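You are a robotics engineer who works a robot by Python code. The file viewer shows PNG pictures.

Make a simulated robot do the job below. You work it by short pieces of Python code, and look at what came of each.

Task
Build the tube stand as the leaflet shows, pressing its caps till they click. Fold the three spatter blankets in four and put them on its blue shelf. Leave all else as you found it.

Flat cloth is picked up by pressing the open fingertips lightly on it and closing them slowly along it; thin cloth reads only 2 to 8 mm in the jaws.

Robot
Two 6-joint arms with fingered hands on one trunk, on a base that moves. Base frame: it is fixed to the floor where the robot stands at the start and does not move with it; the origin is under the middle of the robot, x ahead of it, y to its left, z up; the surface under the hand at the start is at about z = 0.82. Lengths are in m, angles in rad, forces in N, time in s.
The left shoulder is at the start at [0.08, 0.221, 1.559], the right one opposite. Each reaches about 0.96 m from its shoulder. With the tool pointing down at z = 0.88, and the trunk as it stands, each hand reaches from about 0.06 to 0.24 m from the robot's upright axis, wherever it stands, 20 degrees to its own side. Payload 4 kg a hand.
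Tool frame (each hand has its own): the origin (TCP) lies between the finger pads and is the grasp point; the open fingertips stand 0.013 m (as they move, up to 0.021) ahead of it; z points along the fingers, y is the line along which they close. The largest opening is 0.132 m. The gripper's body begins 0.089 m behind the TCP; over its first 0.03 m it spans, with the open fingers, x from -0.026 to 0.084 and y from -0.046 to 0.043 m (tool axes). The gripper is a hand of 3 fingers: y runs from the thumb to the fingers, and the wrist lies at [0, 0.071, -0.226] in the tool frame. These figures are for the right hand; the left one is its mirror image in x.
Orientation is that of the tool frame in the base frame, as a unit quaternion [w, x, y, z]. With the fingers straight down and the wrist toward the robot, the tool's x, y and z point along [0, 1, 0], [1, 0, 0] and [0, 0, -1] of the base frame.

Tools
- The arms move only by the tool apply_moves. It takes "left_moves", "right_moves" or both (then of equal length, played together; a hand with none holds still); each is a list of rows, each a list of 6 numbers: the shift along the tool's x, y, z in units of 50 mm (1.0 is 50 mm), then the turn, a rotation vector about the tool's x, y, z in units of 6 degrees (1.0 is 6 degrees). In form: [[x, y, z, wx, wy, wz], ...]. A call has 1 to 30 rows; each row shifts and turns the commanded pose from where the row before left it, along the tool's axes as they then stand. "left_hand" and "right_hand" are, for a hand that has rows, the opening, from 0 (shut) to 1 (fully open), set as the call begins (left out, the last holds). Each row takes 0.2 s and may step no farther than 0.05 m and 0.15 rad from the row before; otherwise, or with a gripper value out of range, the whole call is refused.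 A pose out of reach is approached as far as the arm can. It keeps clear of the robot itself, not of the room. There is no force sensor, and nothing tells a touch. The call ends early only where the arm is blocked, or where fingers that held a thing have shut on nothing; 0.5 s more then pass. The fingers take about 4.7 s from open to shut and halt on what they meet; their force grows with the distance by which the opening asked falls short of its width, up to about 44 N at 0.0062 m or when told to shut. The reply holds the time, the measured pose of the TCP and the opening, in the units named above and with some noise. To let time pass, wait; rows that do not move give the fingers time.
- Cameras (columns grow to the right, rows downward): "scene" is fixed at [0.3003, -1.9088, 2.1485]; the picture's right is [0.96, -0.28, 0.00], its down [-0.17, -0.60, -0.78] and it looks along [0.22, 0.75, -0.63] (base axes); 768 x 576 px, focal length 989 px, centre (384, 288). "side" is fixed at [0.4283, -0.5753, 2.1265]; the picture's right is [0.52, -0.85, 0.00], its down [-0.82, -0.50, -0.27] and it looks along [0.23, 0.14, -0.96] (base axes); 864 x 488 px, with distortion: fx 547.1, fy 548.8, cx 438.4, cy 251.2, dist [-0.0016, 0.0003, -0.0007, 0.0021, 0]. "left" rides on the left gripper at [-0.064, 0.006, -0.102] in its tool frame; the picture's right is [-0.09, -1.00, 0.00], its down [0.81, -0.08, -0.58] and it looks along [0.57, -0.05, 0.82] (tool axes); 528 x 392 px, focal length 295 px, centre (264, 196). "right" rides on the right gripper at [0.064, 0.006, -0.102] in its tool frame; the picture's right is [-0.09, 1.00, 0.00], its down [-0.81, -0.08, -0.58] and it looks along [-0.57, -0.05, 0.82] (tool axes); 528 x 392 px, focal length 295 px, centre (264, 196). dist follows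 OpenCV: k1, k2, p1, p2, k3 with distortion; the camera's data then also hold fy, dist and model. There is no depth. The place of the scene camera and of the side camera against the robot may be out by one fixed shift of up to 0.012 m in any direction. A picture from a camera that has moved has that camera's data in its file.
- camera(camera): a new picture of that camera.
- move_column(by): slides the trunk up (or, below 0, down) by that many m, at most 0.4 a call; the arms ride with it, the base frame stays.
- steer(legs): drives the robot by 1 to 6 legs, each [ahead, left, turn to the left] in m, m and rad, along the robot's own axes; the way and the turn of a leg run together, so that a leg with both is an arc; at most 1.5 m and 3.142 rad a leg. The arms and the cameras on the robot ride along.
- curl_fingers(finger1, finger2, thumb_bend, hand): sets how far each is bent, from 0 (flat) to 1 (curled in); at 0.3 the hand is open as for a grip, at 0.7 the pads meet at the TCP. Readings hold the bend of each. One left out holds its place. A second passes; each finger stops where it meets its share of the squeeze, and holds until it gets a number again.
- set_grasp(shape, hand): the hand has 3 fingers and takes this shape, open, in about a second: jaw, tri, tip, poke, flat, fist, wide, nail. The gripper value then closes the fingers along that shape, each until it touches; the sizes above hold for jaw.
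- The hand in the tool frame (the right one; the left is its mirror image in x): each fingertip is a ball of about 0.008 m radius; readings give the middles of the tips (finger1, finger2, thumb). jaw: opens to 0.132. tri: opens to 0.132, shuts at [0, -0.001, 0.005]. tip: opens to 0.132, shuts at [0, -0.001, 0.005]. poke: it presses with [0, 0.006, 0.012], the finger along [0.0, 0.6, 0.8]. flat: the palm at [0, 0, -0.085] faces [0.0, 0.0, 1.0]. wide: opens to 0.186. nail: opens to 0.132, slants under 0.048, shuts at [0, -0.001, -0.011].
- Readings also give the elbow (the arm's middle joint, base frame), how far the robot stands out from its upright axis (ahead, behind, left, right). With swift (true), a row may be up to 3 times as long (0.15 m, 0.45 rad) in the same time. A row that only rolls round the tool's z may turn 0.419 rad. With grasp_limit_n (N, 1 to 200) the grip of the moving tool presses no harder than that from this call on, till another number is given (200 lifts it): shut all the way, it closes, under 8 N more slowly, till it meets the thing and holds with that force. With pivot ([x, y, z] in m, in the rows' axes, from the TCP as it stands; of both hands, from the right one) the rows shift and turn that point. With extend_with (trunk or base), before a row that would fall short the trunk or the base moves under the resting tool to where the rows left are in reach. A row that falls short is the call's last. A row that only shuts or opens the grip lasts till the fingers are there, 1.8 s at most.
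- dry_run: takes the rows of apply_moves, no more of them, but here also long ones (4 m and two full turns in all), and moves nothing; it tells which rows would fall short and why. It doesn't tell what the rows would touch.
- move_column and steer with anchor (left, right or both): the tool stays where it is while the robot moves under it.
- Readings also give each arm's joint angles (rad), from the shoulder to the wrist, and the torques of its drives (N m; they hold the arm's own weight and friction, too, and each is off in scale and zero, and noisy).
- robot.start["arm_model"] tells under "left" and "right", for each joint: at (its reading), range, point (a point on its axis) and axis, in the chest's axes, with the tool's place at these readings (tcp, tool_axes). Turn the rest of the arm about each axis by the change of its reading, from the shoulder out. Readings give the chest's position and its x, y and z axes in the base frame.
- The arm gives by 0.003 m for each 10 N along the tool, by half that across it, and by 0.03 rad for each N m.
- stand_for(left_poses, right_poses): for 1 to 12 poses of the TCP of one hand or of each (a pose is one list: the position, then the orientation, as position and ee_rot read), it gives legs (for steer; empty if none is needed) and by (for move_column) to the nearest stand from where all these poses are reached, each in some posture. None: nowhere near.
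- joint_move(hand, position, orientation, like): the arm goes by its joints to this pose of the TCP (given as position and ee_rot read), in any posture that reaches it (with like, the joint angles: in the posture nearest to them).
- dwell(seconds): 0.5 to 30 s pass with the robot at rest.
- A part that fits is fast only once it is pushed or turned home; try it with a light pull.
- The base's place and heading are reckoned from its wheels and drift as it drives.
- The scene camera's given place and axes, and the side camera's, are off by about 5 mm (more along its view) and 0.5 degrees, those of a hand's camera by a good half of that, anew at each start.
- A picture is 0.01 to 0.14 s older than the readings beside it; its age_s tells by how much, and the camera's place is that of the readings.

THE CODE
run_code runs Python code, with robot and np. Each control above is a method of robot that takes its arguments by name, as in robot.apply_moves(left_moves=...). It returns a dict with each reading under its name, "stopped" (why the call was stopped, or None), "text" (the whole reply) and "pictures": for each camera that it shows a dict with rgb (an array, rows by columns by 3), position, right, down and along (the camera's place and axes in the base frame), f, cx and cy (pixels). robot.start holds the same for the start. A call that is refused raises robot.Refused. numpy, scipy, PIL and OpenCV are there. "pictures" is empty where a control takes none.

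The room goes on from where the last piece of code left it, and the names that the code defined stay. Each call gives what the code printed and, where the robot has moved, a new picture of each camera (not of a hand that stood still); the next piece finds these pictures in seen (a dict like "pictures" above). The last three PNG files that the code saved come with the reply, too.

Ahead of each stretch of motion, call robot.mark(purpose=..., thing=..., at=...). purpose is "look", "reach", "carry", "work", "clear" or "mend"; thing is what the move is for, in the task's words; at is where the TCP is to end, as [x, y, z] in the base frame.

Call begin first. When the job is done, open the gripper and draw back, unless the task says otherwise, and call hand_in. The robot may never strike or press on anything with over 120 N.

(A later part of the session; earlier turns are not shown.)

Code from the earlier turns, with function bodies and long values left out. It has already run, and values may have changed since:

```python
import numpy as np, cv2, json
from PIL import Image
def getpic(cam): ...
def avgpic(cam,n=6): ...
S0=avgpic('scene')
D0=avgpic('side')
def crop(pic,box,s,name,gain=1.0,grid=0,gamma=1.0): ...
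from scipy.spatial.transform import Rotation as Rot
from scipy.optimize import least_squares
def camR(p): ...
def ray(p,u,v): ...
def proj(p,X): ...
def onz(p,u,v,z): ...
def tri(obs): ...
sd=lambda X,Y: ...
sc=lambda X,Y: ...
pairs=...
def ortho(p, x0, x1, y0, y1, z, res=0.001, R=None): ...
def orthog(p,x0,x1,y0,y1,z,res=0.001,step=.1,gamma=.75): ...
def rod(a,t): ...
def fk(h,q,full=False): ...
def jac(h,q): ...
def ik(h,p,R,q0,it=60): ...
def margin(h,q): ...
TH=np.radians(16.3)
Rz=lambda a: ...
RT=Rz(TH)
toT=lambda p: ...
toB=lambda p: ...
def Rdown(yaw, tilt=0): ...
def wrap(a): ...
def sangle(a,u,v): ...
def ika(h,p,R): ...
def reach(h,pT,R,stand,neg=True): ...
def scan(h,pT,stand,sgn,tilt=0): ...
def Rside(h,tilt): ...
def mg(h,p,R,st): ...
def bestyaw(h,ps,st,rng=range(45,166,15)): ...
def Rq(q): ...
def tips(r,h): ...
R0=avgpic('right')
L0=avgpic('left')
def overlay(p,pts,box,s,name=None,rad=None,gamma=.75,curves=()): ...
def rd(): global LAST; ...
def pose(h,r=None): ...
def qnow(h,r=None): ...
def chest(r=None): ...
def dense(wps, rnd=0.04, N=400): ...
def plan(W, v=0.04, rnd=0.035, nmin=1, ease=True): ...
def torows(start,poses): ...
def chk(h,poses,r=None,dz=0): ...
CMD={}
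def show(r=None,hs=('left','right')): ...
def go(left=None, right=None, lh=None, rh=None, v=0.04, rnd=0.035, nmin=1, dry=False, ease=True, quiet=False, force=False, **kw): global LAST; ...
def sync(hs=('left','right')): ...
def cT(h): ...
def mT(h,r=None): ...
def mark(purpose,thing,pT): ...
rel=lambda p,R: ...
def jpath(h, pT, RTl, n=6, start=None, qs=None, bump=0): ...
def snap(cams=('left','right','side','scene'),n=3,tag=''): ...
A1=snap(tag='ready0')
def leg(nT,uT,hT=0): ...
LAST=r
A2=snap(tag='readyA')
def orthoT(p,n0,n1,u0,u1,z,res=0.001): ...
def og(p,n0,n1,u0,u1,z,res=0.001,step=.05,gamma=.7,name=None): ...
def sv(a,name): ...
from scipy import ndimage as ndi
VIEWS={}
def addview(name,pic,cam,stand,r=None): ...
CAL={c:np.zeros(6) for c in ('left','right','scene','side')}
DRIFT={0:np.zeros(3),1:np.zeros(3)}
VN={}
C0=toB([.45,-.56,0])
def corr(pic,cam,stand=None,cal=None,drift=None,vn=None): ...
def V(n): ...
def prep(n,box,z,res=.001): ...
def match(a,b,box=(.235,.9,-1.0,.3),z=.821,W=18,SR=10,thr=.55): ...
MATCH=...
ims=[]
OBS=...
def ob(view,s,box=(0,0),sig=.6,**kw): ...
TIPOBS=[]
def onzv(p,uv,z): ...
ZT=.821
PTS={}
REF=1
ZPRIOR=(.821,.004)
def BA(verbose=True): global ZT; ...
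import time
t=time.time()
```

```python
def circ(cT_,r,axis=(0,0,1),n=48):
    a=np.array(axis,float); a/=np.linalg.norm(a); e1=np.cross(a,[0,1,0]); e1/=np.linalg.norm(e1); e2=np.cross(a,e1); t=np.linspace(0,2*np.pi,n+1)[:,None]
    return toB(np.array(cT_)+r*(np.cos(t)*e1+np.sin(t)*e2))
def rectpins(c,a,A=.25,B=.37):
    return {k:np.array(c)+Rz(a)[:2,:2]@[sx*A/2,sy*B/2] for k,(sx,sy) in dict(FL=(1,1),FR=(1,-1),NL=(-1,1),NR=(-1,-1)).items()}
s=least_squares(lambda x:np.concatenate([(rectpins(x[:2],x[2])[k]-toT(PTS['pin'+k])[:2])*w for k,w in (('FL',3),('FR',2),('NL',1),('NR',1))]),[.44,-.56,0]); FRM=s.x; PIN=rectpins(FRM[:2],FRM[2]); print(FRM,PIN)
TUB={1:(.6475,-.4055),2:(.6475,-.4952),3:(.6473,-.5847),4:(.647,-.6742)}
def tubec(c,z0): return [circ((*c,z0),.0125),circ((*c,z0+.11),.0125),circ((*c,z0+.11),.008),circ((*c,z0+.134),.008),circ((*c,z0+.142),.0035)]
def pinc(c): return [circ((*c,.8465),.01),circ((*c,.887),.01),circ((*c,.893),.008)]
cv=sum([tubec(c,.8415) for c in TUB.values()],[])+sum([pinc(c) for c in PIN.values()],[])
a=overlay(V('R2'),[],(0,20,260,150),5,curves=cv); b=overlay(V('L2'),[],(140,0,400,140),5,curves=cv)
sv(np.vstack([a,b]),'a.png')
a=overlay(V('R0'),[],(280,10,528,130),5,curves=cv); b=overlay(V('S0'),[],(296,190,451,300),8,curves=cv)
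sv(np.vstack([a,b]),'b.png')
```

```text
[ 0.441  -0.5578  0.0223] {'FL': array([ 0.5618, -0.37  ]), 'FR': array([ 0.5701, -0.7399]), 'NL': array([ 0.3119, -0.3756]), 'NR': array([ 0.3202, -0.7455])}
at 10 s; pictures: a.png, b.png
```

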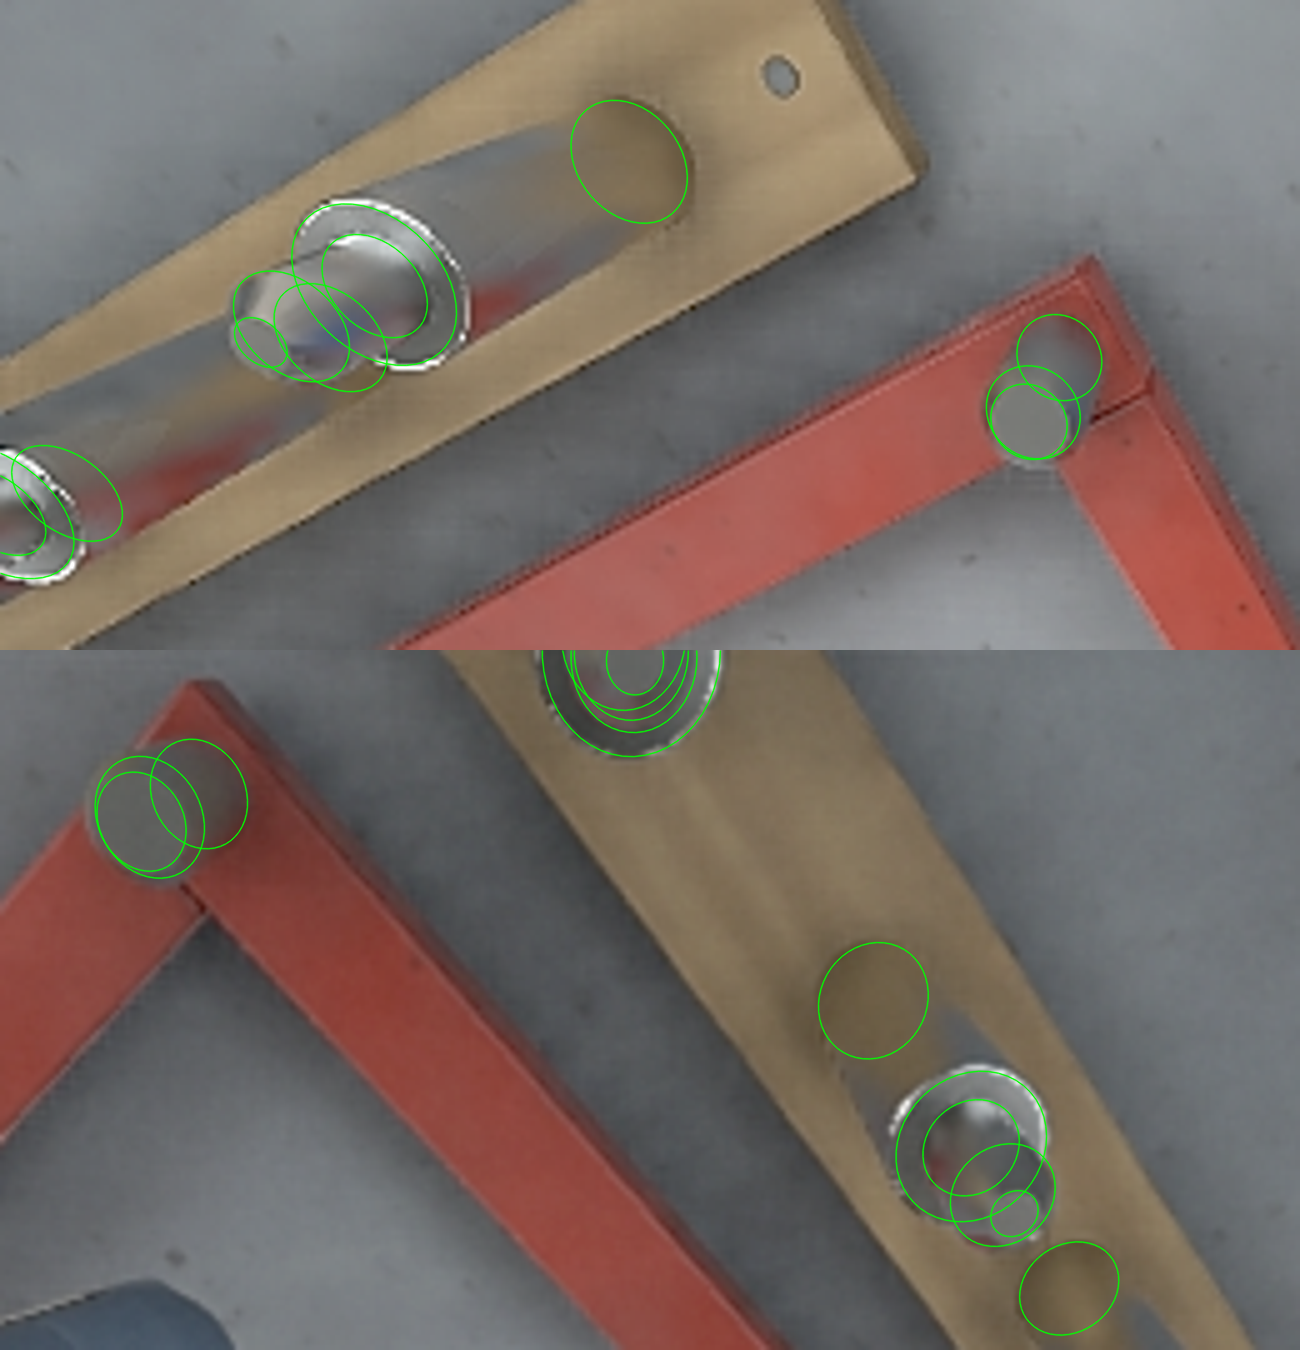

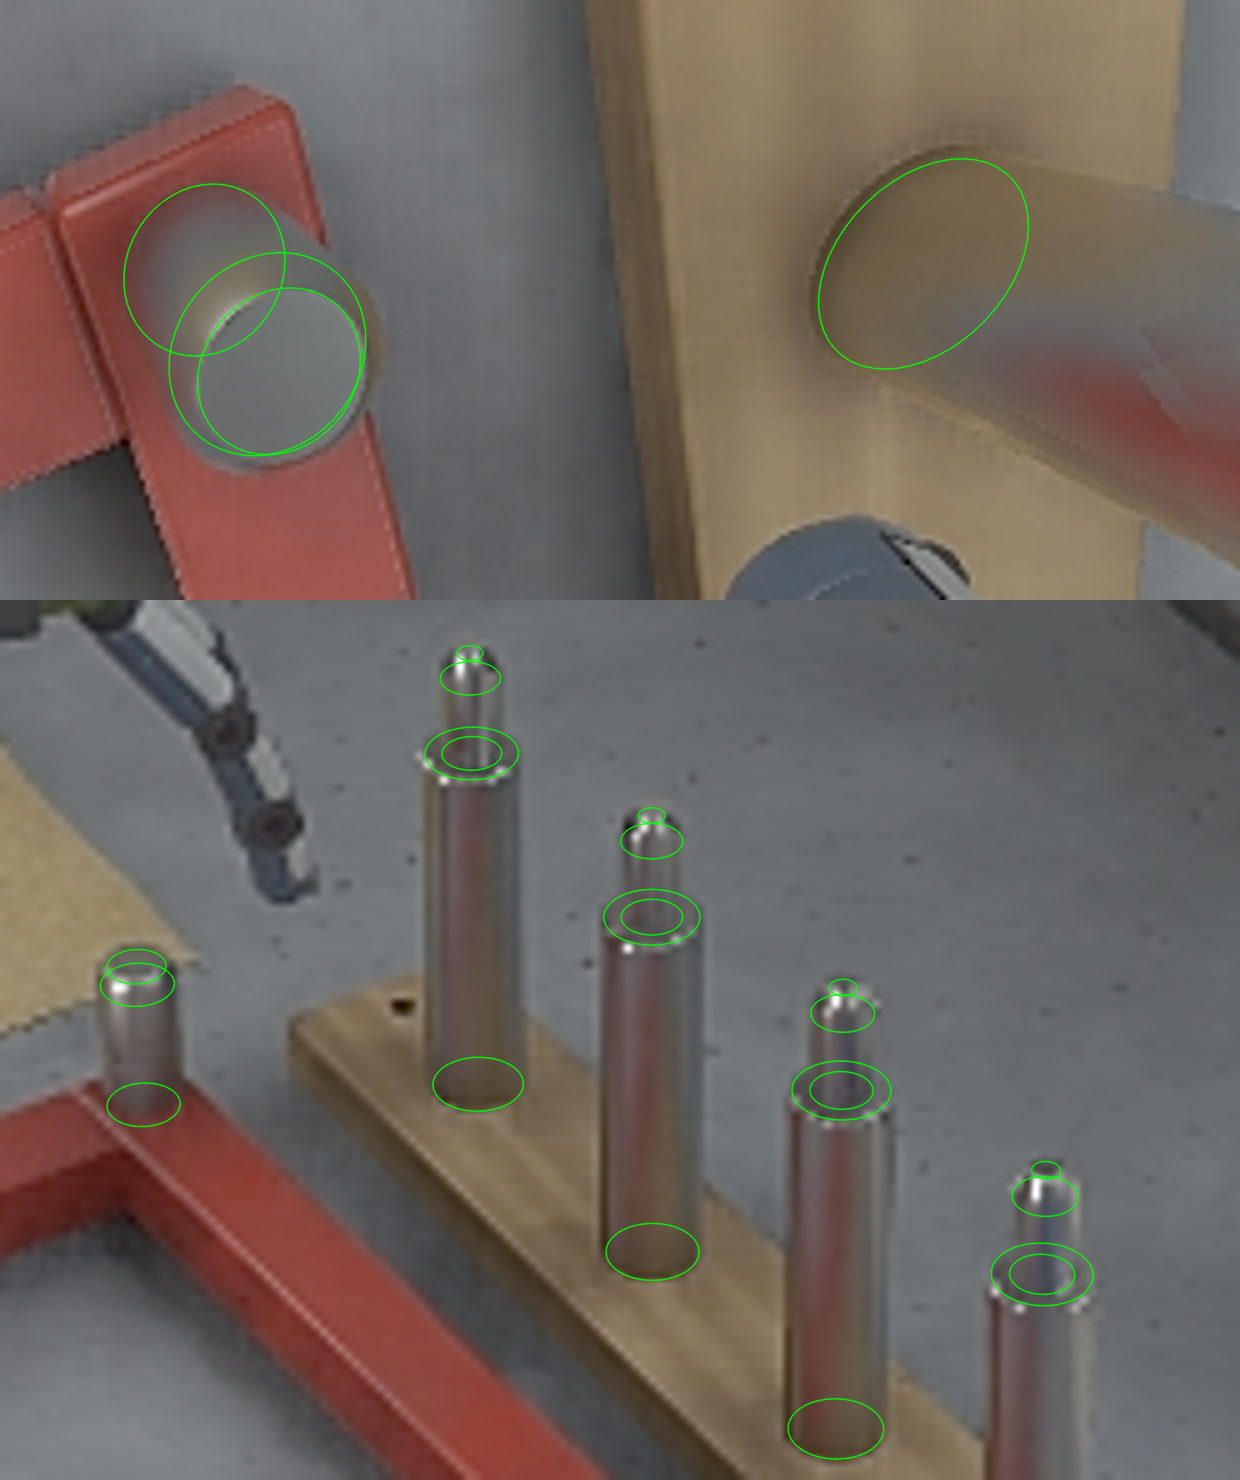

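```python
def toolpt(n,u,v,x):
    vv=VIEWS[n]; p,R=pose(vv['cam'],vv['r']); o,d=ray(corr(vv['pic'],vv['cam']),u,v); o=R.T@(o-p); d=R.T@d; return o+d*(x-o[0])/d[0]
for X,Y in [(1228,497),(1020,351)]: print('w59',toolpt('R2',X/2.5,Y/2.5,.0235))
print('thumb',toolpt('R2',92/2.5,664/2.5,.0125))
for X,Y in [(1280,502),(1194,349)]: print('w132',toolpt('R0',X/2.5,Y/2.5,.0235))
print('thumb',toolpt('R0',82/2.5,670/2.5,.0125))
def stand():
    c,Rc=chest(); x,y,h=LAST['robot x, y, heading']; t=toT([x,y,0]); return (t[0],t[1],h-TH,c[2])
st=stand(); print(st)
for nm,p in dict(t2=(.6475,-.495,.926),t1=(.6475,-.405,.926),NL=(.312,-.376,.93),NLu=(.312,-.376,1.03),FL=(.562,-.37,.93)).items(): print('%5s'%nm,scan('left',p,st,1))
for nm,p in dict(t3=(.6475,-.585,.926),t4=(.6475,-.674,.926),NR=(.32,-.7455,.93),NRu=(.32,-.7455,1.03),FR=(.57,-.74,.93)).items(): print('%5s'%nm,scan('right',p,st,-1))
```

```text
w59 [ 0.0235  0.0517 -0.052 ]
w59 [ 0.0235  0.0465 -0.0219]
thumb [ 0.0125 -0.055  -0.0513]
w132 [ 0.0235  0.0535 -0.0532]
w132 [ 0.0235  0.0626 -0.0255]
thumb [ 0.0125 -0.0569 -0.0519]
(np.float64(0.04343172685516653), np.float64(-0.6684583271247192), np.float64(0.002511331924924254), np.float64(1.5592))
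   t2    .  21  18  21  28  38  51  65  80  81  49  12   0
   t1    .   .  18  18  22  31  42  55  70  85  70  37   .
   NL    .   .   .   .   .   .   4  18  34  52  51  49  47
  NLu    .   .   .   .   .   .   .   .  12  24  21  18  17
   FL    .   .   .   .   1  12  25  39  55  71  79  48  12
   t3    .   .   .   .   .  35  61  75  67  28   .  30  68
   t4    .   .   .   .  51  61  74  88  79  46   7   6  45
   NR    .   .   2  16  32  50  57  55  53  15   7  52  54
  NRu    .   .   .   .  10  27  28  25  23   9   3  23  25
   FR    .   .   4  14  26  40  56  72  82  51  15   .  33
at 10 s; pictures: none, as the robot has not moved
```

```python
RL=Rdown(135); RR=Rdown(-120); YC=.0013; ZG=.926
def over(c,z,R,off=(0,YC)): return (np.array([c[0],c[1],z])-R@[off[0],off[1],0],R)
mark('reach','tubes',(*TUB[2],ZG))
r=go([over(TUB[2],1.03,RL),over(TUB[2],ZG,RL)],[over(TUB[4],1.03,RR),over(TUB[4],ZG,RR)],v=.035)
A3=snap(('left','right'),tag='at tubes')
def tubec(c,z0): return [circ((*c,z0),.0135),circ((*c,z0+.11),.0135),circ((*c,z0+.142),.004)]
def pinc(c): return [circ((*c,.8465),.011),circ((*c,.893),.008)]
cv=sum([tubec(c,.8415) for c in TUB.values()],[])+sum([pinc(c) for c in PIN.values()],[])
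sv(np.vstack([overlay(corr(A3[h],h),[],(0,0,528,392),2,curves=cv) for h in('left','right')]),'a.png')
print(r['text'])
```

```text
left rows 9 margin 0.47 jump 0.1 q [ 0.    0.28  1.23  0.55 -1.05  2.19]
right rows 9 margin 0.33 jump 0.11 q [-0.3   0.4   1.05  0.56 -0.98  2.19]
left T[ 0.6494 -0.4979  0.9257] w0.0592 err(mm) [ 0.9 -1.7 -0.3] rot(deg) [-0.1 -0.   0. ]
right T[ 0.6482 -0.674   0.9255] w0.0590 err(mm) [ 0.5 -0.9 -0.5] rot(deg) [-0.1  0.  -0.1]
time_s: 12.0
left_position: [0.763, -0.2956, 0.9257]
left_ee_rot: [0.0, -0.51, 0.86, -0.001]
left_gripper_width: 0.0592
left_shape: jaw
left_bend: [0.52, 0.52, 0.52]
left_fingertips: [[-0.0126, 0.0369, 0.0049], [0.0116, 0.0377, 0.0055], [-0.0003, -0.0392, 0.0045]]
left_joint angles: [0.002, 0.265, 0.0, 1.258, 0.552, -1.056, 2.192]
left_joint torques: [1.21, 10.26, -0.74, 4.98, 0.4, 0.39, -0.1]
left_elbow: [0.372, -0.359, 1.207]
right_position: [0.8113, -0.465, 0.9255]
right_ee_rot: [0.001, 0.993, -0.12, 0.0]
right_gripper_width: 0.059
right_shape: jaw
right_bend: [0.52, 0.52, 0.52]
right_fingertips: [[0.0121, 0.0371, 0.0049], [-0.0118, 0.0367, 0.0048], [0.0001, -0.0379, 0.0039]]
right_joint angles: [-0.309, 0.386, 0.0, 1.082, 0.545, -0.984, 2.21]
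right_joint torques: [0.18, 20.31, 0.75, 7.91, 0.42, 0.18, -0.32]
right_elbow: [0.512, -0.723, 1.226]
left joints allow a turn about the tool's z of: [2.094, -0.524]
right joints allow a turn about the tool's z of: [0.524, -1.222]
trunk travel left (down, up): [-0.812, 0.028]
robot x, y, heading: [0.2294, -0.6296, 0.287]
stands out: [0.69, 0.29, 0.29, 0.31]
chest position: [0.2318, -0.6294, 1.5592]
chest axes: [[0.9599, 0.2804, -0.0029], [-0.2804, 0.9599, -0.0004], [0.0027, 0.0012, 1.0]]
at 12 s; pictures: scene, right, left, side, a.png
```

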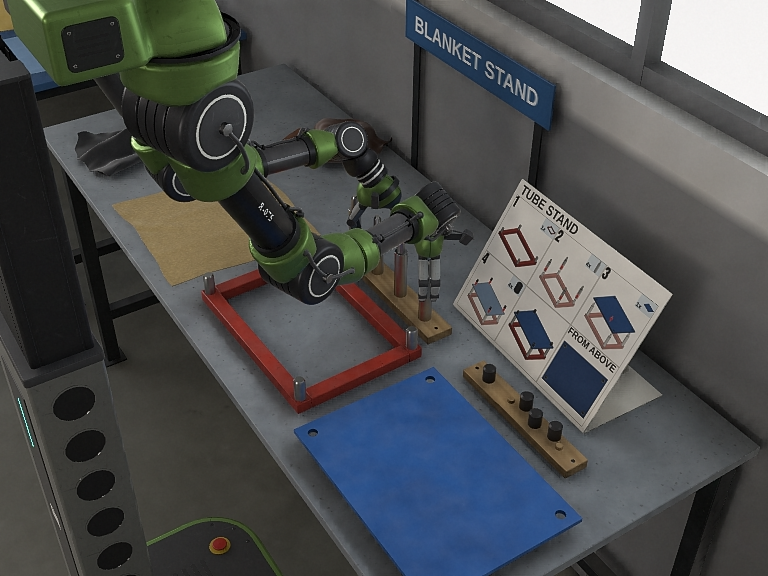

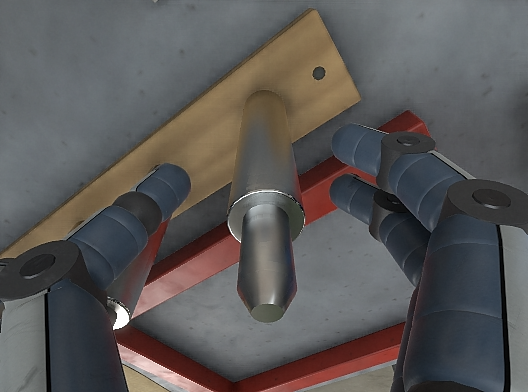

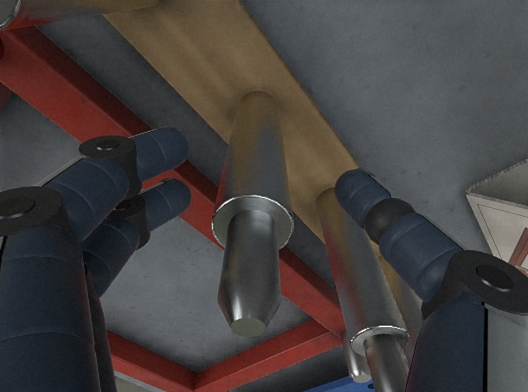

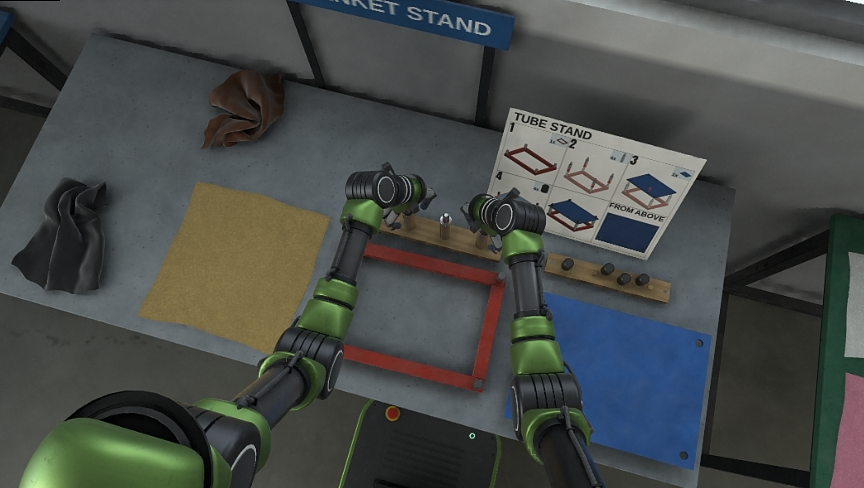

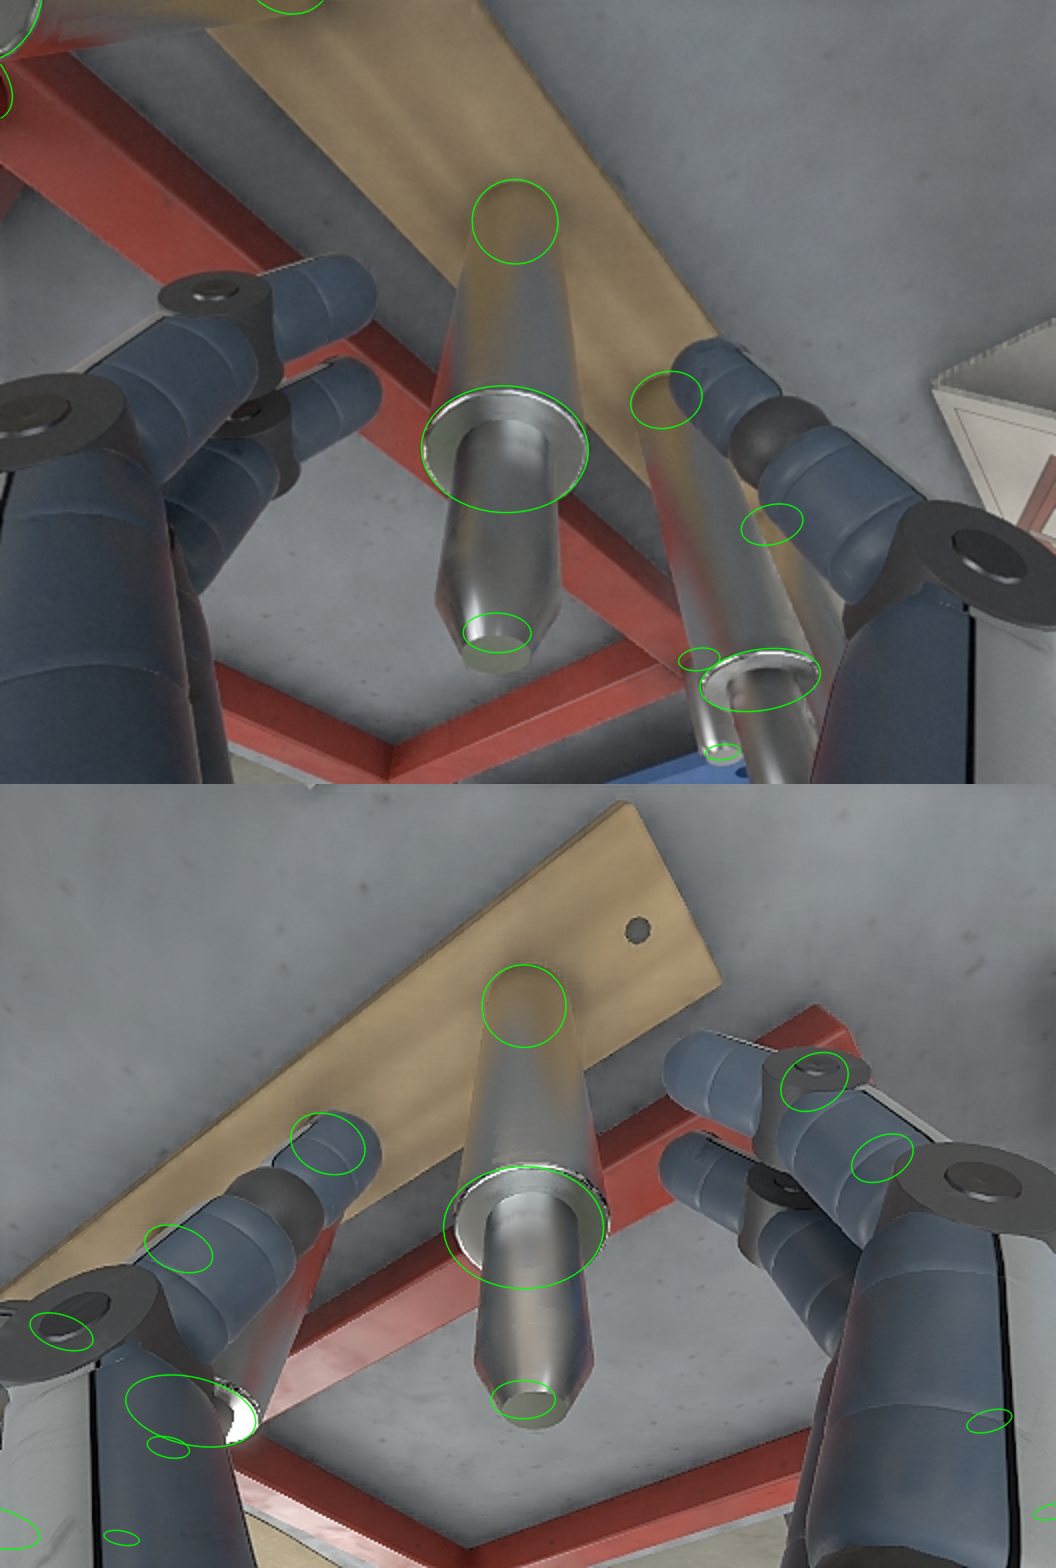

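```python
def err(h): return mT(h)[0]-cT(h)[0]
def aim(h,pr): return (np.array(pr[0])-err(h),pr[1])
def grip(lh=None,rh=None,n=1,**kw):
    global LAST
    a={}
    if lh is not None: a.update(left_moves=[[0]*6]*n,left_hand=float(lh))
    if rh is not None: a.update(right_moves=[[0]*6]*n,right_hand=float(rh))
    LAST=robot.apply_moves(**a,**kw); show(LAST,[h for h in('left','right') if h+'_moves' in a]); return LAST
def info(r=None,hs=('left','right')):
    r=r or LAST
    for h in hs: print(h,'tips',r[h+'_fingertips'],'tq',r[h+'_joint torques'])
TUB[4]=(.6466,-.6749)
r=go([aim('left',over(TUB[2],ZG,RL))],[aim('right',over(TUB[4],ZG,RR))],lh=0,rh=0,nmin=8,ease=False)
info(); print(r['text'][:200])
```

```text
left rows 8 margin 0.82 jump 0.02 q [ 0.01  0.27  1.24  0.55 -1.06  2.18]
right rows 8 margin 0.8 jump 0.03 q [-0.31  0.4   1.06  0.55 -0.98  2.2 ]
left T[ 0.6486 -0.4963  0.9258] w0.0204 err(mm) [ 1.1 -1.9 -0.5] rot(deg) [-0.   0.1  0. ]
right T[ 0.6476 -0.6741  0.9267] w0.0198 err(mm) [ 0.9 -1.2  0.2] rot(deg) [-0.3  0.1 -0.1]
left tips [[-0.0116, 0.0157, 0.0048], [0.0118, 0.0152, 0.0054], [0.0004, -0.0166, 0.0012]] tq [0.58, 11.9, -0.66, 5.77, 0.55, 0.58, -0.11]
right tips [[0.0118, 0.0167, 0.0034], [-0.0117, 0.0175, 0.0046], [-0.0002, -0.013, 0.0018]] tq [-0.72, 24.01, 0.61, 8.7, 0.81, 0.41, -0.11]
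time_s: 16.6
left_position: [0.7618, -0.2943, 0.9258]
left_ee_rot: [-0.001, -0.51, 0.86, 0.0]
left_gripper_width: 0.0204
left_shape: jaw
left_bend: [0.66, 0.66, 0.63]
left_fingertips: [[-0.0116, 0.015
at 17 s; pictures: scene, right, left, side
```

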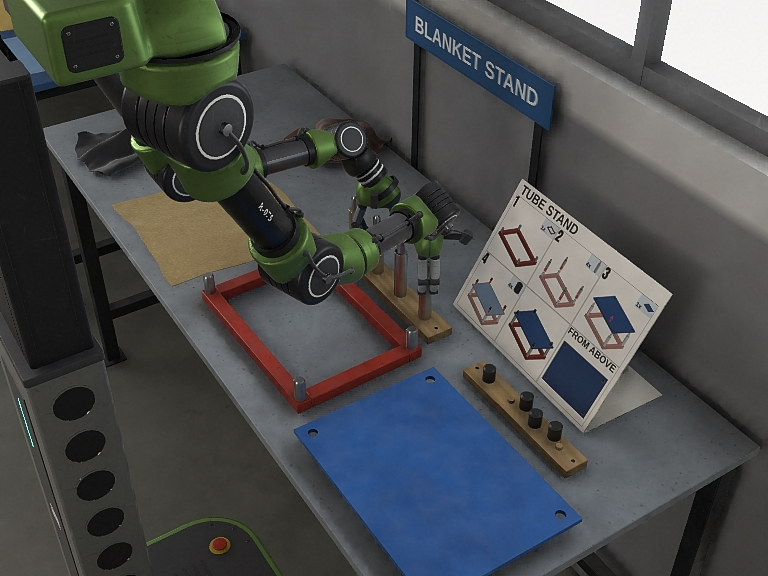

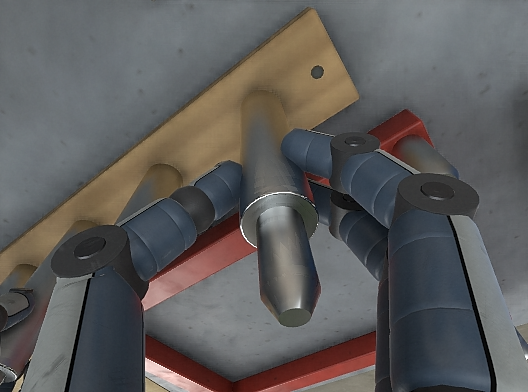

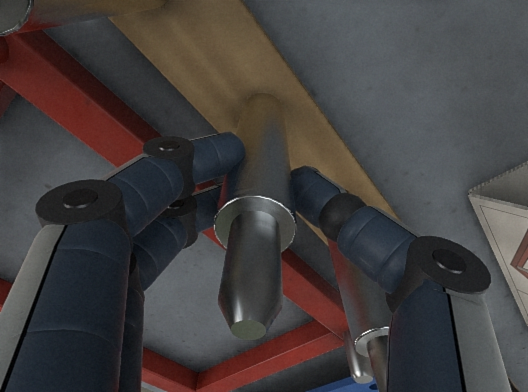

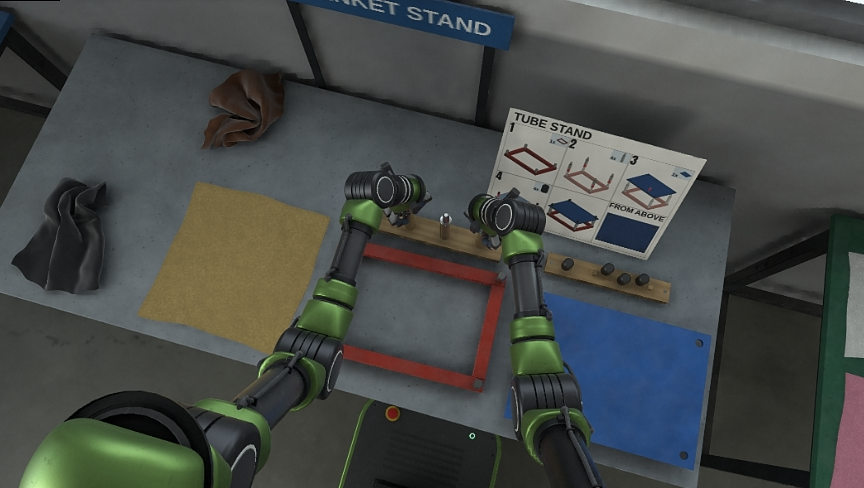

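```python
RR2=Rdown(-105)
pl,_=cT('left'); pr,_=cT('right')
mark('carry','tubes',(*PIN['NL'],.992))
r=go([(pl+[0,0,.09],RL),over(PIN['NL'],1.012,RL),over(PIN['NL'],.992,RL)],[(pr+[0,0,.09],RR),over(PIN['NR'],1.012,RR2),over(PIN['NR'],.992,RR2)],v=.03,rnd=.022)
info()
A4=snap(tag='hover near')
cv=sum([pinc(c) for c in PIN.values()],[])
sv(np.vstack([overlay(corr(A4[h],h),[],(164,20,364,360),4,curves=cv) for h in('left','right')]).reshape(2,1360,800,3).transpose(1,0,2,3).reshape(1360,1600,3),'a.png')
```

```text
left rows 17 margin 0.31 jump 0.12 q [ 0.71 -0.53  2.21  0.7  -1.61  1.7 ]
right rows 17 margin 0.33 jump 0.11 q [-0.4  -0.5   2.2   0.56 -1.27  2.18]
left T[ 0.3615 -0.3958  1.0121] w0.0181 err(mm) [ 48.6 -19.2  20.1] rot(deg) [-0.1 -0.   0. ]
right T[ 0.3619 -0.7364  1.0119] w0.0195 err(mm) [41.4  7.9 19.9] rot(deg) [ 0.  -0.3 -1.8]
left tips [[-0.012, 0.0179, 0.0047], [0.0115, 0.0035, 0.0023], [-0.0005, -0.0142, 0.0007]] tq [1.62, 0.06, -1.01, 4.8, 0.57, 0.34, -0.07]
right tips [[0.0118, 0.0167, 0.0034], [-0.0116, 0.0171, 0.0029], [-0.0002, -0.013, 0.0018]] tq [0.38, 2.29, 0.66, 7.97, 0.56, 0.16, -0.27]
at 21 s; pictures: scene, right, left, side, a.png
```

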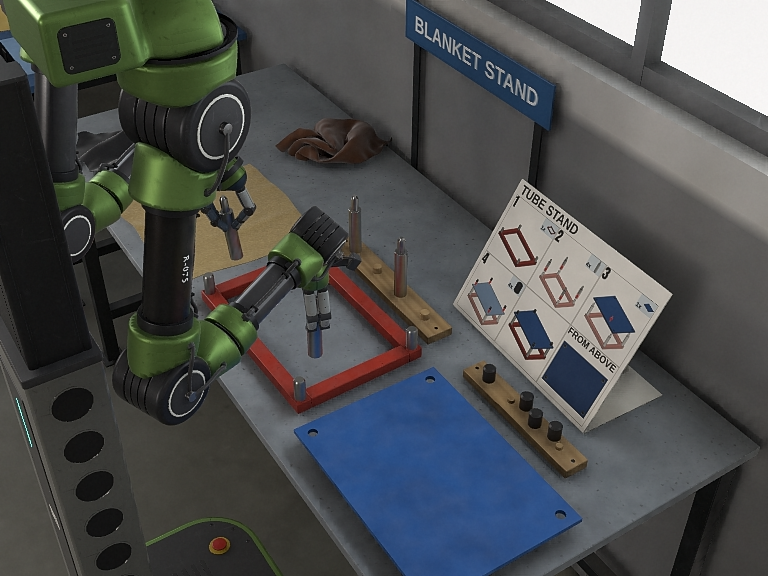

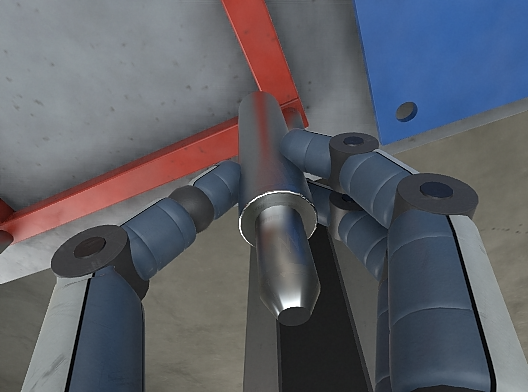

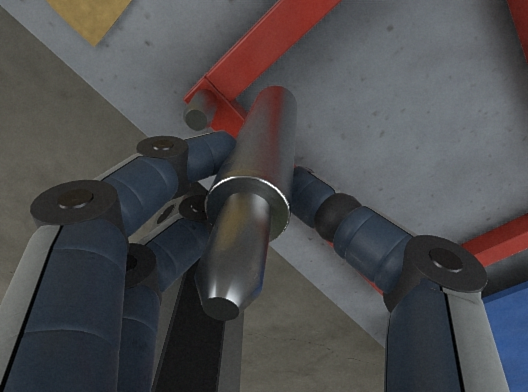

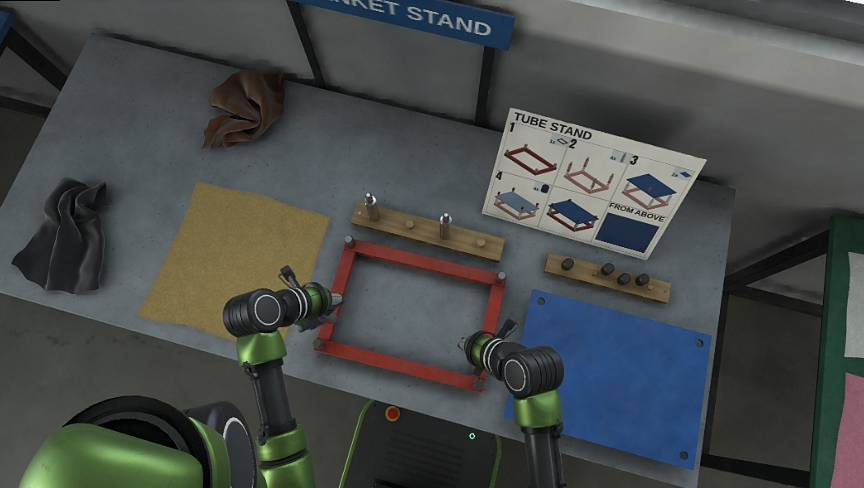

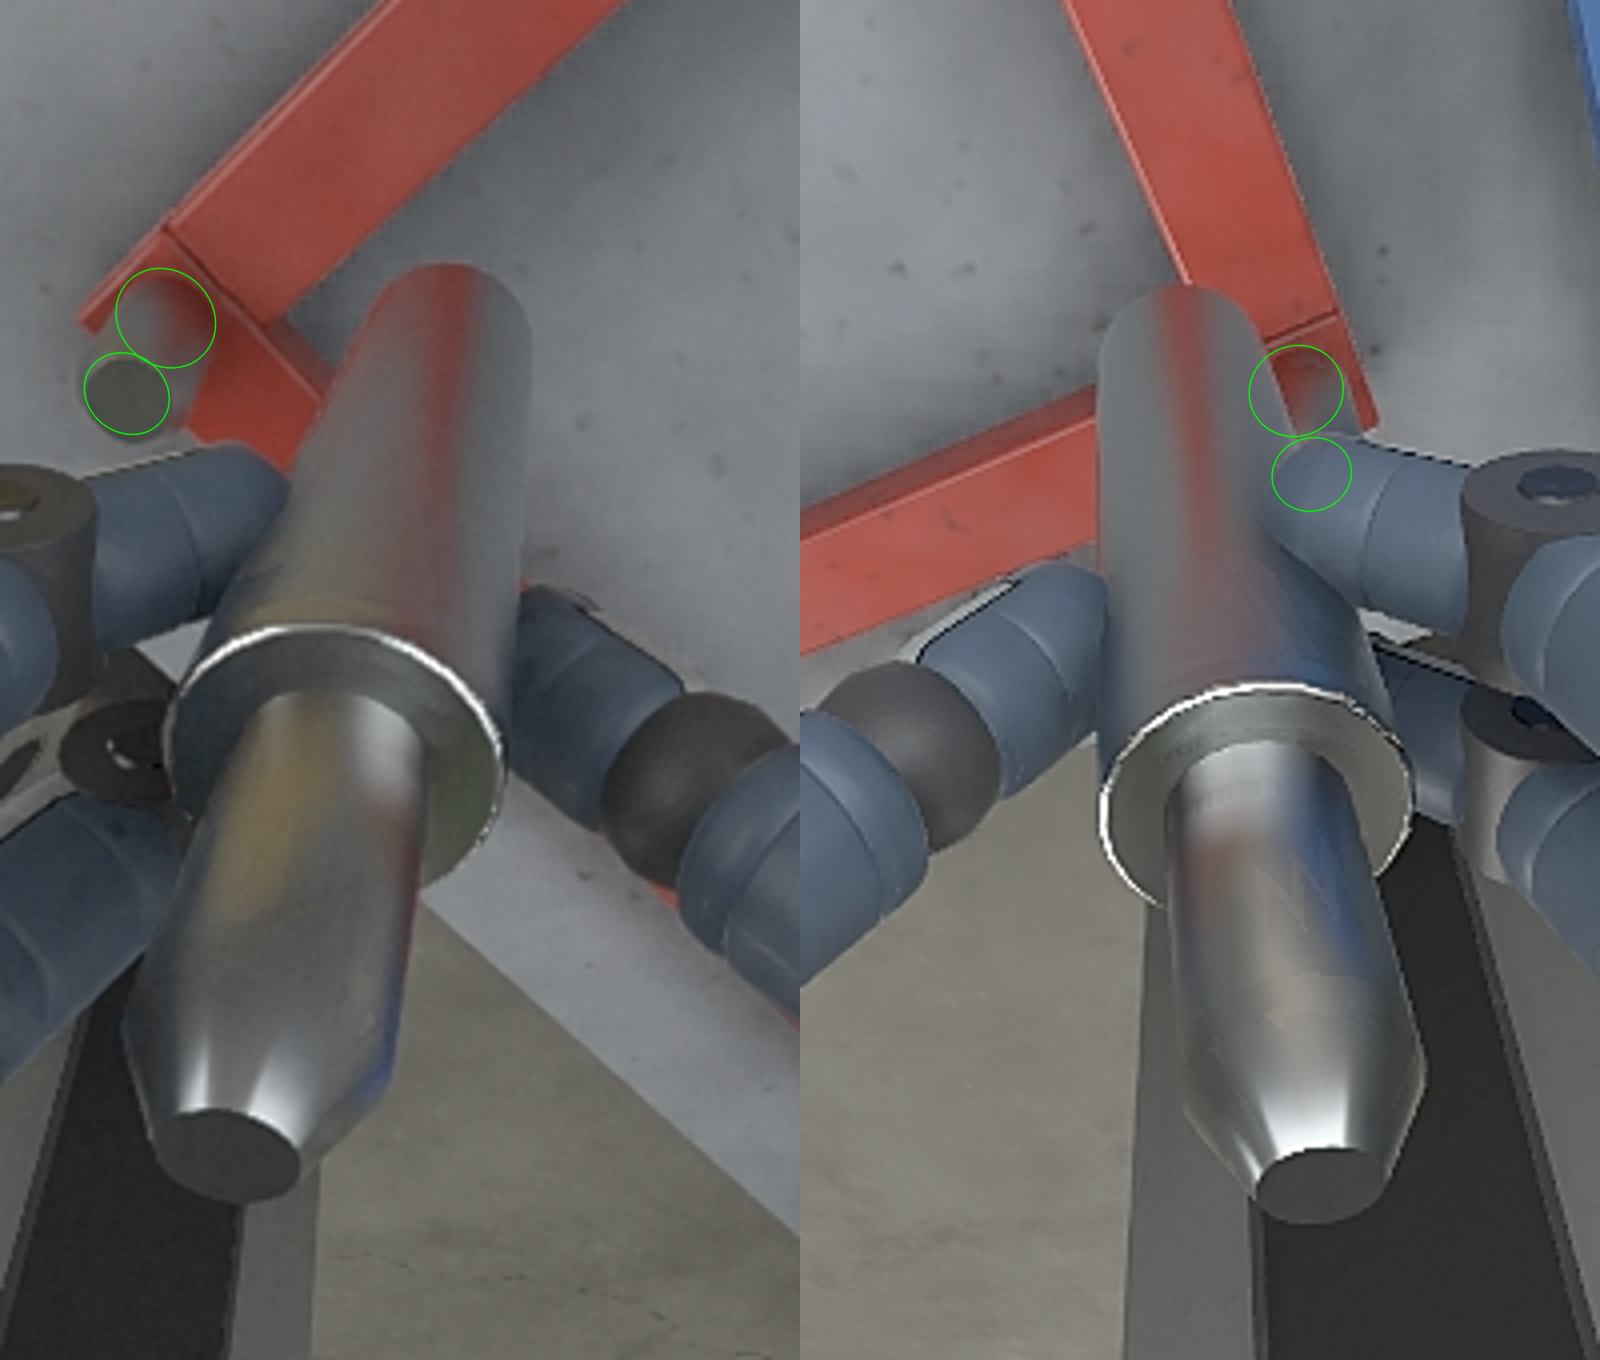

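```python
print(r['text'])
def ptsT(p,uv): return np.array([ray(p,u,v)[1] for u,v in uv])
def fit_tube(pic,h,r,rim,tipc,edges,bot,x0=None):
    # all in the tool frame; rim: pixels on shoulder rim, tipc: tip centre pixel, edges: pixels on the barrel outline, bot: pixels on the bottom rim
    p,R=pose(h,r); c=corr(pic,h); o=R.T@(c['position']-p); D=lambda uv: ptsT(c,uv)@R if len(uv) else np.zeros((0,3))
    dr,dt,de,db=D(rim),D([tipc]),D(edges),D(bot)
    def res(x):
        s=x[:3]; a=np.array([x[3],x[4],1.]); a/=np.linalg.norm(a); out=[]
        for dd,cc,rad in ((dr,s,.0133),(db,s+a*.11,.0135)):
            for d in dd: X=o+d*((cc-o)@a)/(d@a); out.append((np.linalg.norm(X-cc)-rad)*295/np.linalg.norm(cc-o))
        t=s-a*STUD; out+=list(np.cross(t-o,dt[0])*295/np.linalg.norm(t-o))
        for d in de: n=np.cross(d,a); n/=np.linalg.norm(n); out.append((abs((s-o)@n)-.0135)*295/.13)
        return np.array(out)
    s=least_squares(res,[0,0,-.025,0,0],x_scale=[.001]*3+[.01]*2); x=s.x; a=np.array([x[3],x[4],1.]); a/=np.linalg.norm(a)
    print(h,'shoulder',x[:3],'tilt deg',np.degrees(x[3:]),'bottom',x[:3]+a*.11,'rms',np.sqrt(np.mean(s.fun**2)).round(2)); return x[:3],a
STUD=.035
f=lambda L,x0=0:[(164+(X-x0)/4,20+Y/4) for X,Y in L]
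TL=fit_tube(A4['left'],'left',A4['r'],f([(167,735),(200,665),(313,624),(420,652),(485,715),(507,780),(480,850)]),f([(228,1155)])[0],f([(330,385),(288,488),(240,570),(531,400),(524,560),(515,680)]),f([(447,263),(400,279),(500,283)]))
TR=fit_tube(A4['right'],'right',A4['r'],f([(1098,820),(1125,745),(1200,696),(1280,683),(1370,712),(1414,790),(1395,862),(1125,885)],800),f([(1320,1185)],800)[0],f([(1097,400),(1097,520),(1097,740),(1272,365),(1292,425),(1378,650)],800),f([(1190,284),(1130,305),(1240,308)],800))
for h in('left','right'):
    f2=dict(left=None)
```

```text
time_s: 20.7
left_position: [0.458, -0.2784, 1.0121]
left_ee_rot: [0.0, -0.51, 0.86, -0.001]
left_gripper_width: 0.0181
left_shape: jaw
left_bend: [0.64, 0.73, 0.64]
left_fingertips: [[-0.012, 0.0179, 0.0047], [0.0115, 0.0035, 0.0023], [-0.0005, -0.0142, 0.0007]]
left_joint angles: [0.501, -0.445, 0.0, 2.224, 0.667, -1.552, 1.922]
left_joint torques: [1.62, 0.06, -1.01, 4.8, 0.57, 0.34, -0.07]
left_elbow: [0.153, -0.487, 1.204]
left hand out of reach, approached as far as the arm can: row 14 (row 14: the arm would meet the robot's body; short by 0.006 m and 0.0 rad)
right_position: [0.554, -0.6052, 1.0119]
right_ee_rot: [-0.001, 1.0, -0.004, 0.002]
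right_gripper_width: 0.0195
right_shape: jaw
right_bend: [0.65, 0.65, 0.66]
right_fingertips: [[0.0118, 0.0167, 0.0034], [-0.0116, 0.0171, 0.0029], [-0.0002, -0.013, 0.0018]]
right_joint angles: [-0.377, -0.387, 0.0, 2.185, 0.543, -1.349, 2.239]
right_joint torques: [0.38, 2.29, 0.66, 7.97, 0.56, 0.16, -0.27]
right_elbow: [0.282, -0.886, 1.198]
left joints allow a turn about the tool's z of: [0.698, 0.0]
right joints allow a turn about the tool's z of: [0.524, -0.873]
trunk travel left (down, up): [-0.812, 0.028]
robot x, y, heading: [0.2294, -0.6297, 0.287]
stands out: [0.41, 0.29, 0.39, 0.33]
chest position: [0.2287, -0.6309, 1.5592]
chest axes: [[0.9599, 0.2804, -0.0008], [-0.2804, 0.9599, -0.0001], [0.0007, 0.0003, 1.0]]
left shoulder [-0.0066  0.0053 -0.026 ] tilt deg [ 1.1589 -6.831 ] bottom [-0.0044 -0.0077  0.0832] rms 0.53
right shoulder [-0.0009  0.0063 -0.0265] tilt deg [-0.3238 -3.8004] bottom [-0.0015 -0.001   0.0833] rms 0.58
at 21 s; pictures: none, as the robot has not moved
```

```python
sync()
def tubepose(T,c,zb,yaw,frac=1.):
    s,a=T; ax=np.cross(a,[0,0,1.]); Rc=Rot.from_rotvec(frac*ax/np.linalg.norm(ax)*np.arcsin(np.linalg.norm(ax))).as_matrix()
    R=Rdown(yaw)@Rc; return (np.array([c[0],c[1],zb])-R@(s+a*.11),R)
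def dry(left=None,right=None,v=.04):
    W={h:[CMD[h]]+[(toB(p),RT@R) for p,R in w] for h,w in(('left',left),('right',right)) if w is not None}
    PL=plan(W,v); t=robot.dry_run(**{h+'_moves':torows(CMD[h],PL[h])[:30] for h in W})['text']
    print({h:(len(PL[h]),)+chk(h,PL[h])[:2] for h in W},' | '.join(l for l in t.split('\n') if 'fingertips' not in l))
for yaw in (90,100,110,120,135):
    print(yaw); dry(left=[tubepose(TL,PIN['NL'],.905,yaw),tubepose(TL,PIN['NL'],.84,yaw)])
for yaw in (-90,-105):
    print(yaw); dry(right=[tubepose(TR,PIN['NR'],.905,yaw),tubepose(TR,PIN['NR'],.84,yaw)])
```

```text
90
{'left': (10, np.float64(0.05), np.float64(0.11))} left hand would fall short: row 8, 9, 10 (row 8: the arm would meet the robot's body; short by 0.021 m and 0.052 rad; another posture of the arm reaches the last pose; with extend_with the robot looks for a place from which the rows are in reach)
100
{'left': (8, np.float64(0.15), np.float64(0.13))} left hand would fall short: row 3, 4, 5, 6, 7, 8 (row 3: the arm would meet the robot's body; short by 0.004 m and 0.035 rad; no clear posture reaches the last pose from here; it does with the base 0.0 m ahead and 0.1 to the left; it does with the tool turned by [-0.227, -0.122, 0.0] rad about the base axes; with extend_with the robot looks for a place from which the rows are in reach)
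110
{'left': (7, np.float64(0.25), np.float64(0.12))} left hand would fall short: row 2, 3, 4, 5, 6, 7 (row 2: the arm would meet the robot's body; short by 0.011 m and 0.087 rad; no clear posture reaches the last pose from here; it does with the base 0.0 m ahead and 0.1 to the left; it does with the tool turned by [-0.209, -0.157, 0.0] rad about the base axes; with extend_with the robot looks for a place from which the rows are in reach)
120
{'left': (6, np.float64(0.35), np.float64(0.12))} left hand would fall short: row 1, 2, 3, 4, 5, 6 (row 1: the arm would meet the robot's body; short by 0.005 m and 0.017 rad; no clear posture reaches the last pose from here; it does with the base 0.0 m ahead and 0.1 to the left; it does with the tool turned by [-0.262, 0.0, 0.017] rad about the base axes; with extend_with the robot looks for a place from which the rows are in reach)
135
{'left': (5, np.float64(0.35), np.float64(0.09))} left hand would fall short: row 1, 2, 3, 4, 5 (row 1: the arm would meet the robot's body; short by 0.013 m and 0.035 rad; no clear posture reaches the last pose from here; it does with the base 0.0 m ahead and 0.1 to the left; it does with the tool turned by [-0.244, -0.07, 0.017] rad about the base axes; with extend_with the robot looks for a place from which the rows are in reach)
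-90
{'right': (6, np.float64(0.39), np.float64(0.09))} every row is in reach
-105
{'right': (4, np.float64(0.39), np.float64(0.11))} every row is in reach
at 21 s; pictures: scene, side
```

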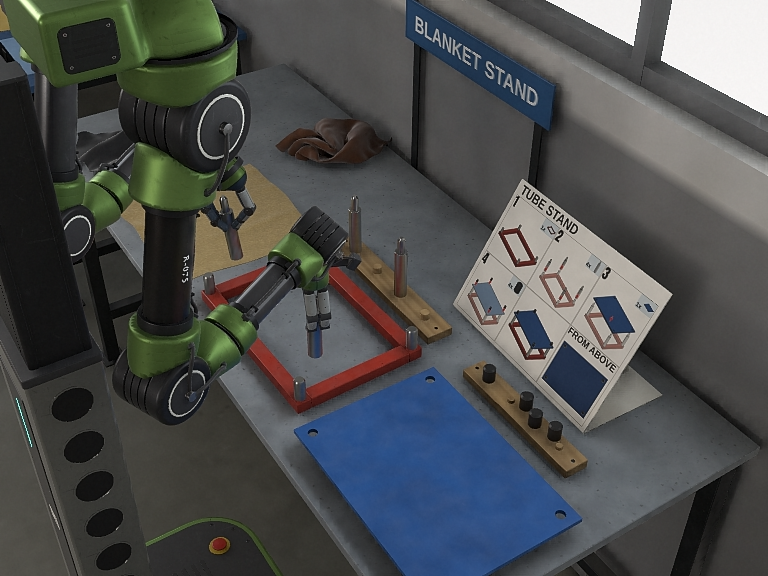

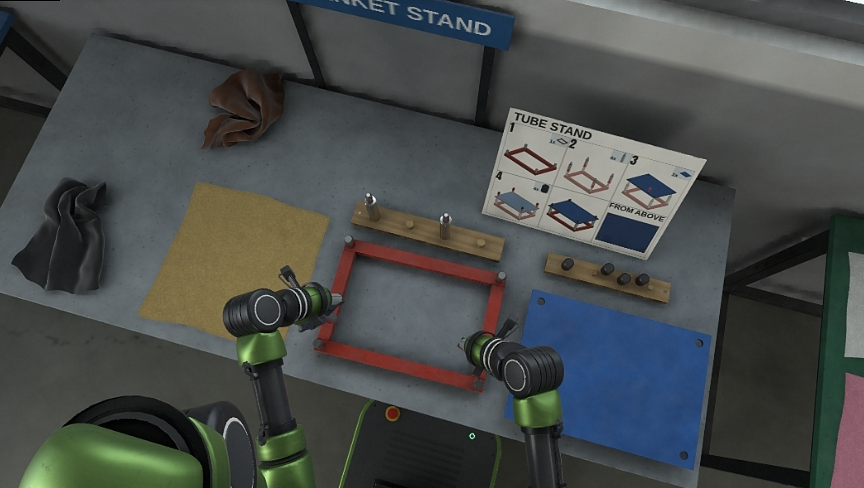

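```python
def dry1(h,wps,shift=(0,0,0)):
    # as if the robot stood shifted by 'shift' (bench frame)
    ps=[(toB(np.array(p)-shift),RT@R) for p,R in wps]
    rows=torows(CMD[h],ps); t=robot.dry_run(**{h+'_moves':rows})['text']
    return ' | '.join(l for l in t.split('\n') if 'fingertips' not in l)[:210]
print('R->NL',dry1('right',[((.45,-.55,1.01),Rdown(-80)),((.312,-.376,1.0),Rdown(-65)),((.312,-.376,.93),Rdown(-65))]))
for sh in [(0,0,0),(-.03,.06,0),(-.04,.1,0),(0,.1,0),(-.06,0,0)]:
    print(sh)
    print('  L NL',dry1('left',[tubepose(TL,PIN['NL'],.905,120),tubepose(TL,PIN['NL'],.84,120)],sh))
    print('  R NR',dry1('right',[tubepose(TR,PIN['NR'],.905,-105),tubepose(TR,PIN['NR'],.84,-105)],sh))
    print('  R t3',dry1('right',[over(TUB[3],1.0,RR),over(TUB[3],ZG,RR)],sh))
    print('  L shelf',dry1('left',[((.46,-.365,1.02),Rside('left',35)),((.46,-.365,.95),Rside('left',35))],sh))
```

```text
R->NL right hand would fall short: row 2, 3 (row 2: the arm would meet the other arm; short by 0.054 m and 0.07 rad; the last pose is in reach with the trunk moved by -0.4 m; with extend_with the robot looks for a pl
(0, 0, 0)
  L NL left hand would fall short: row 1, 2 (row 1: the arm would meet the robot's body; short by 0.056 m and 0.262 rad; no clear posture reaches the last pose from here; it does with the base 0.0 m ahead and 0.1 to t
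  R NR every row is in reach
  R t3 every row is in reach
  L shelf left hand would fall short: row 1, 2 (row 1: joint 6 at its end (1 is at the shoulder); short by 0.059 m and 1.379 rad; another posture of the arm reaches the last pose; with extend_with the robot looks for a p
(-0.03, 0.06, 0)
  L NL left hand would fall short: row 1, 2 (row 1: the arm would meet the robot's body; short by 0.054 m and 0.279 rad; another posture of the arm reaches the last pose; with extend_with the robot looks for a place f
  R NR every row is in reach
  R t3 every row is in reach
  L shelf left hand would fall short: row 1, 2 (row 1: joint 6 at its end (1 is at the shoulder); short by 0.08 m and 1.466 rad; another posture of the arm reaches the last pose; with extend_with the robot looks for a pl
(-0.04, 0.1, 0)
  L NL left hand would fall short: row 1, 2 (row 1: the arm would meet the robot's body; short by 0.086 m and 0.279 rad; another posture of the arm reaches the last pose; with extend_with the robot looks for a place f
  R NR every row is in reach
  R t3 every row is in reach
  L shelf left hand would fall short: row 1, 2 (row 1: joint 6 at its end (1 is at the shoulder); short by 0.097 m and 1.518 rad; another posture of the arm reaches the last pose; with extend_with the robot looks for a p
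(0, 0.1, 0)
  L NL left hand would fall short: row 1, 2 (row 1: the arm would meet the robot's body; short by 0.102 m and 0.279 rad; another posture of the arm reaches the last pose; with extend_with the robot looks for a place f
  R NR every row is in reach
  R t3 every row is in reach
  L shelf left hand would fall short: row 1, 2 (row 1: joint 6 at its end (1 is at the shoulder); short by 0.075 m and 1.501 rad; another posture of the arm reaches the last pose; with extend_with the robot looks for a p
(-0.06, 0, 0)
  L NL every row is in reach
  R NR every row is in reach
  R t3 right hand would fall short: row 2 (row 2: the arm is stretched; short by 0.013 m and 0.0 rad; the last pose is in reach with the trunk moved by -0.15 m; with extend_with the robot looks for a place from which 
  L shelf left hand would fall short: row 1, 2 (row 1: joint 6 at its end (1 is at the shoulder); short by 0.094 m and 1.414 rad; another posture of the arm reaches the last pose; with extend_with the robot looks for a p
at 21 s; pictures: scene, side
```

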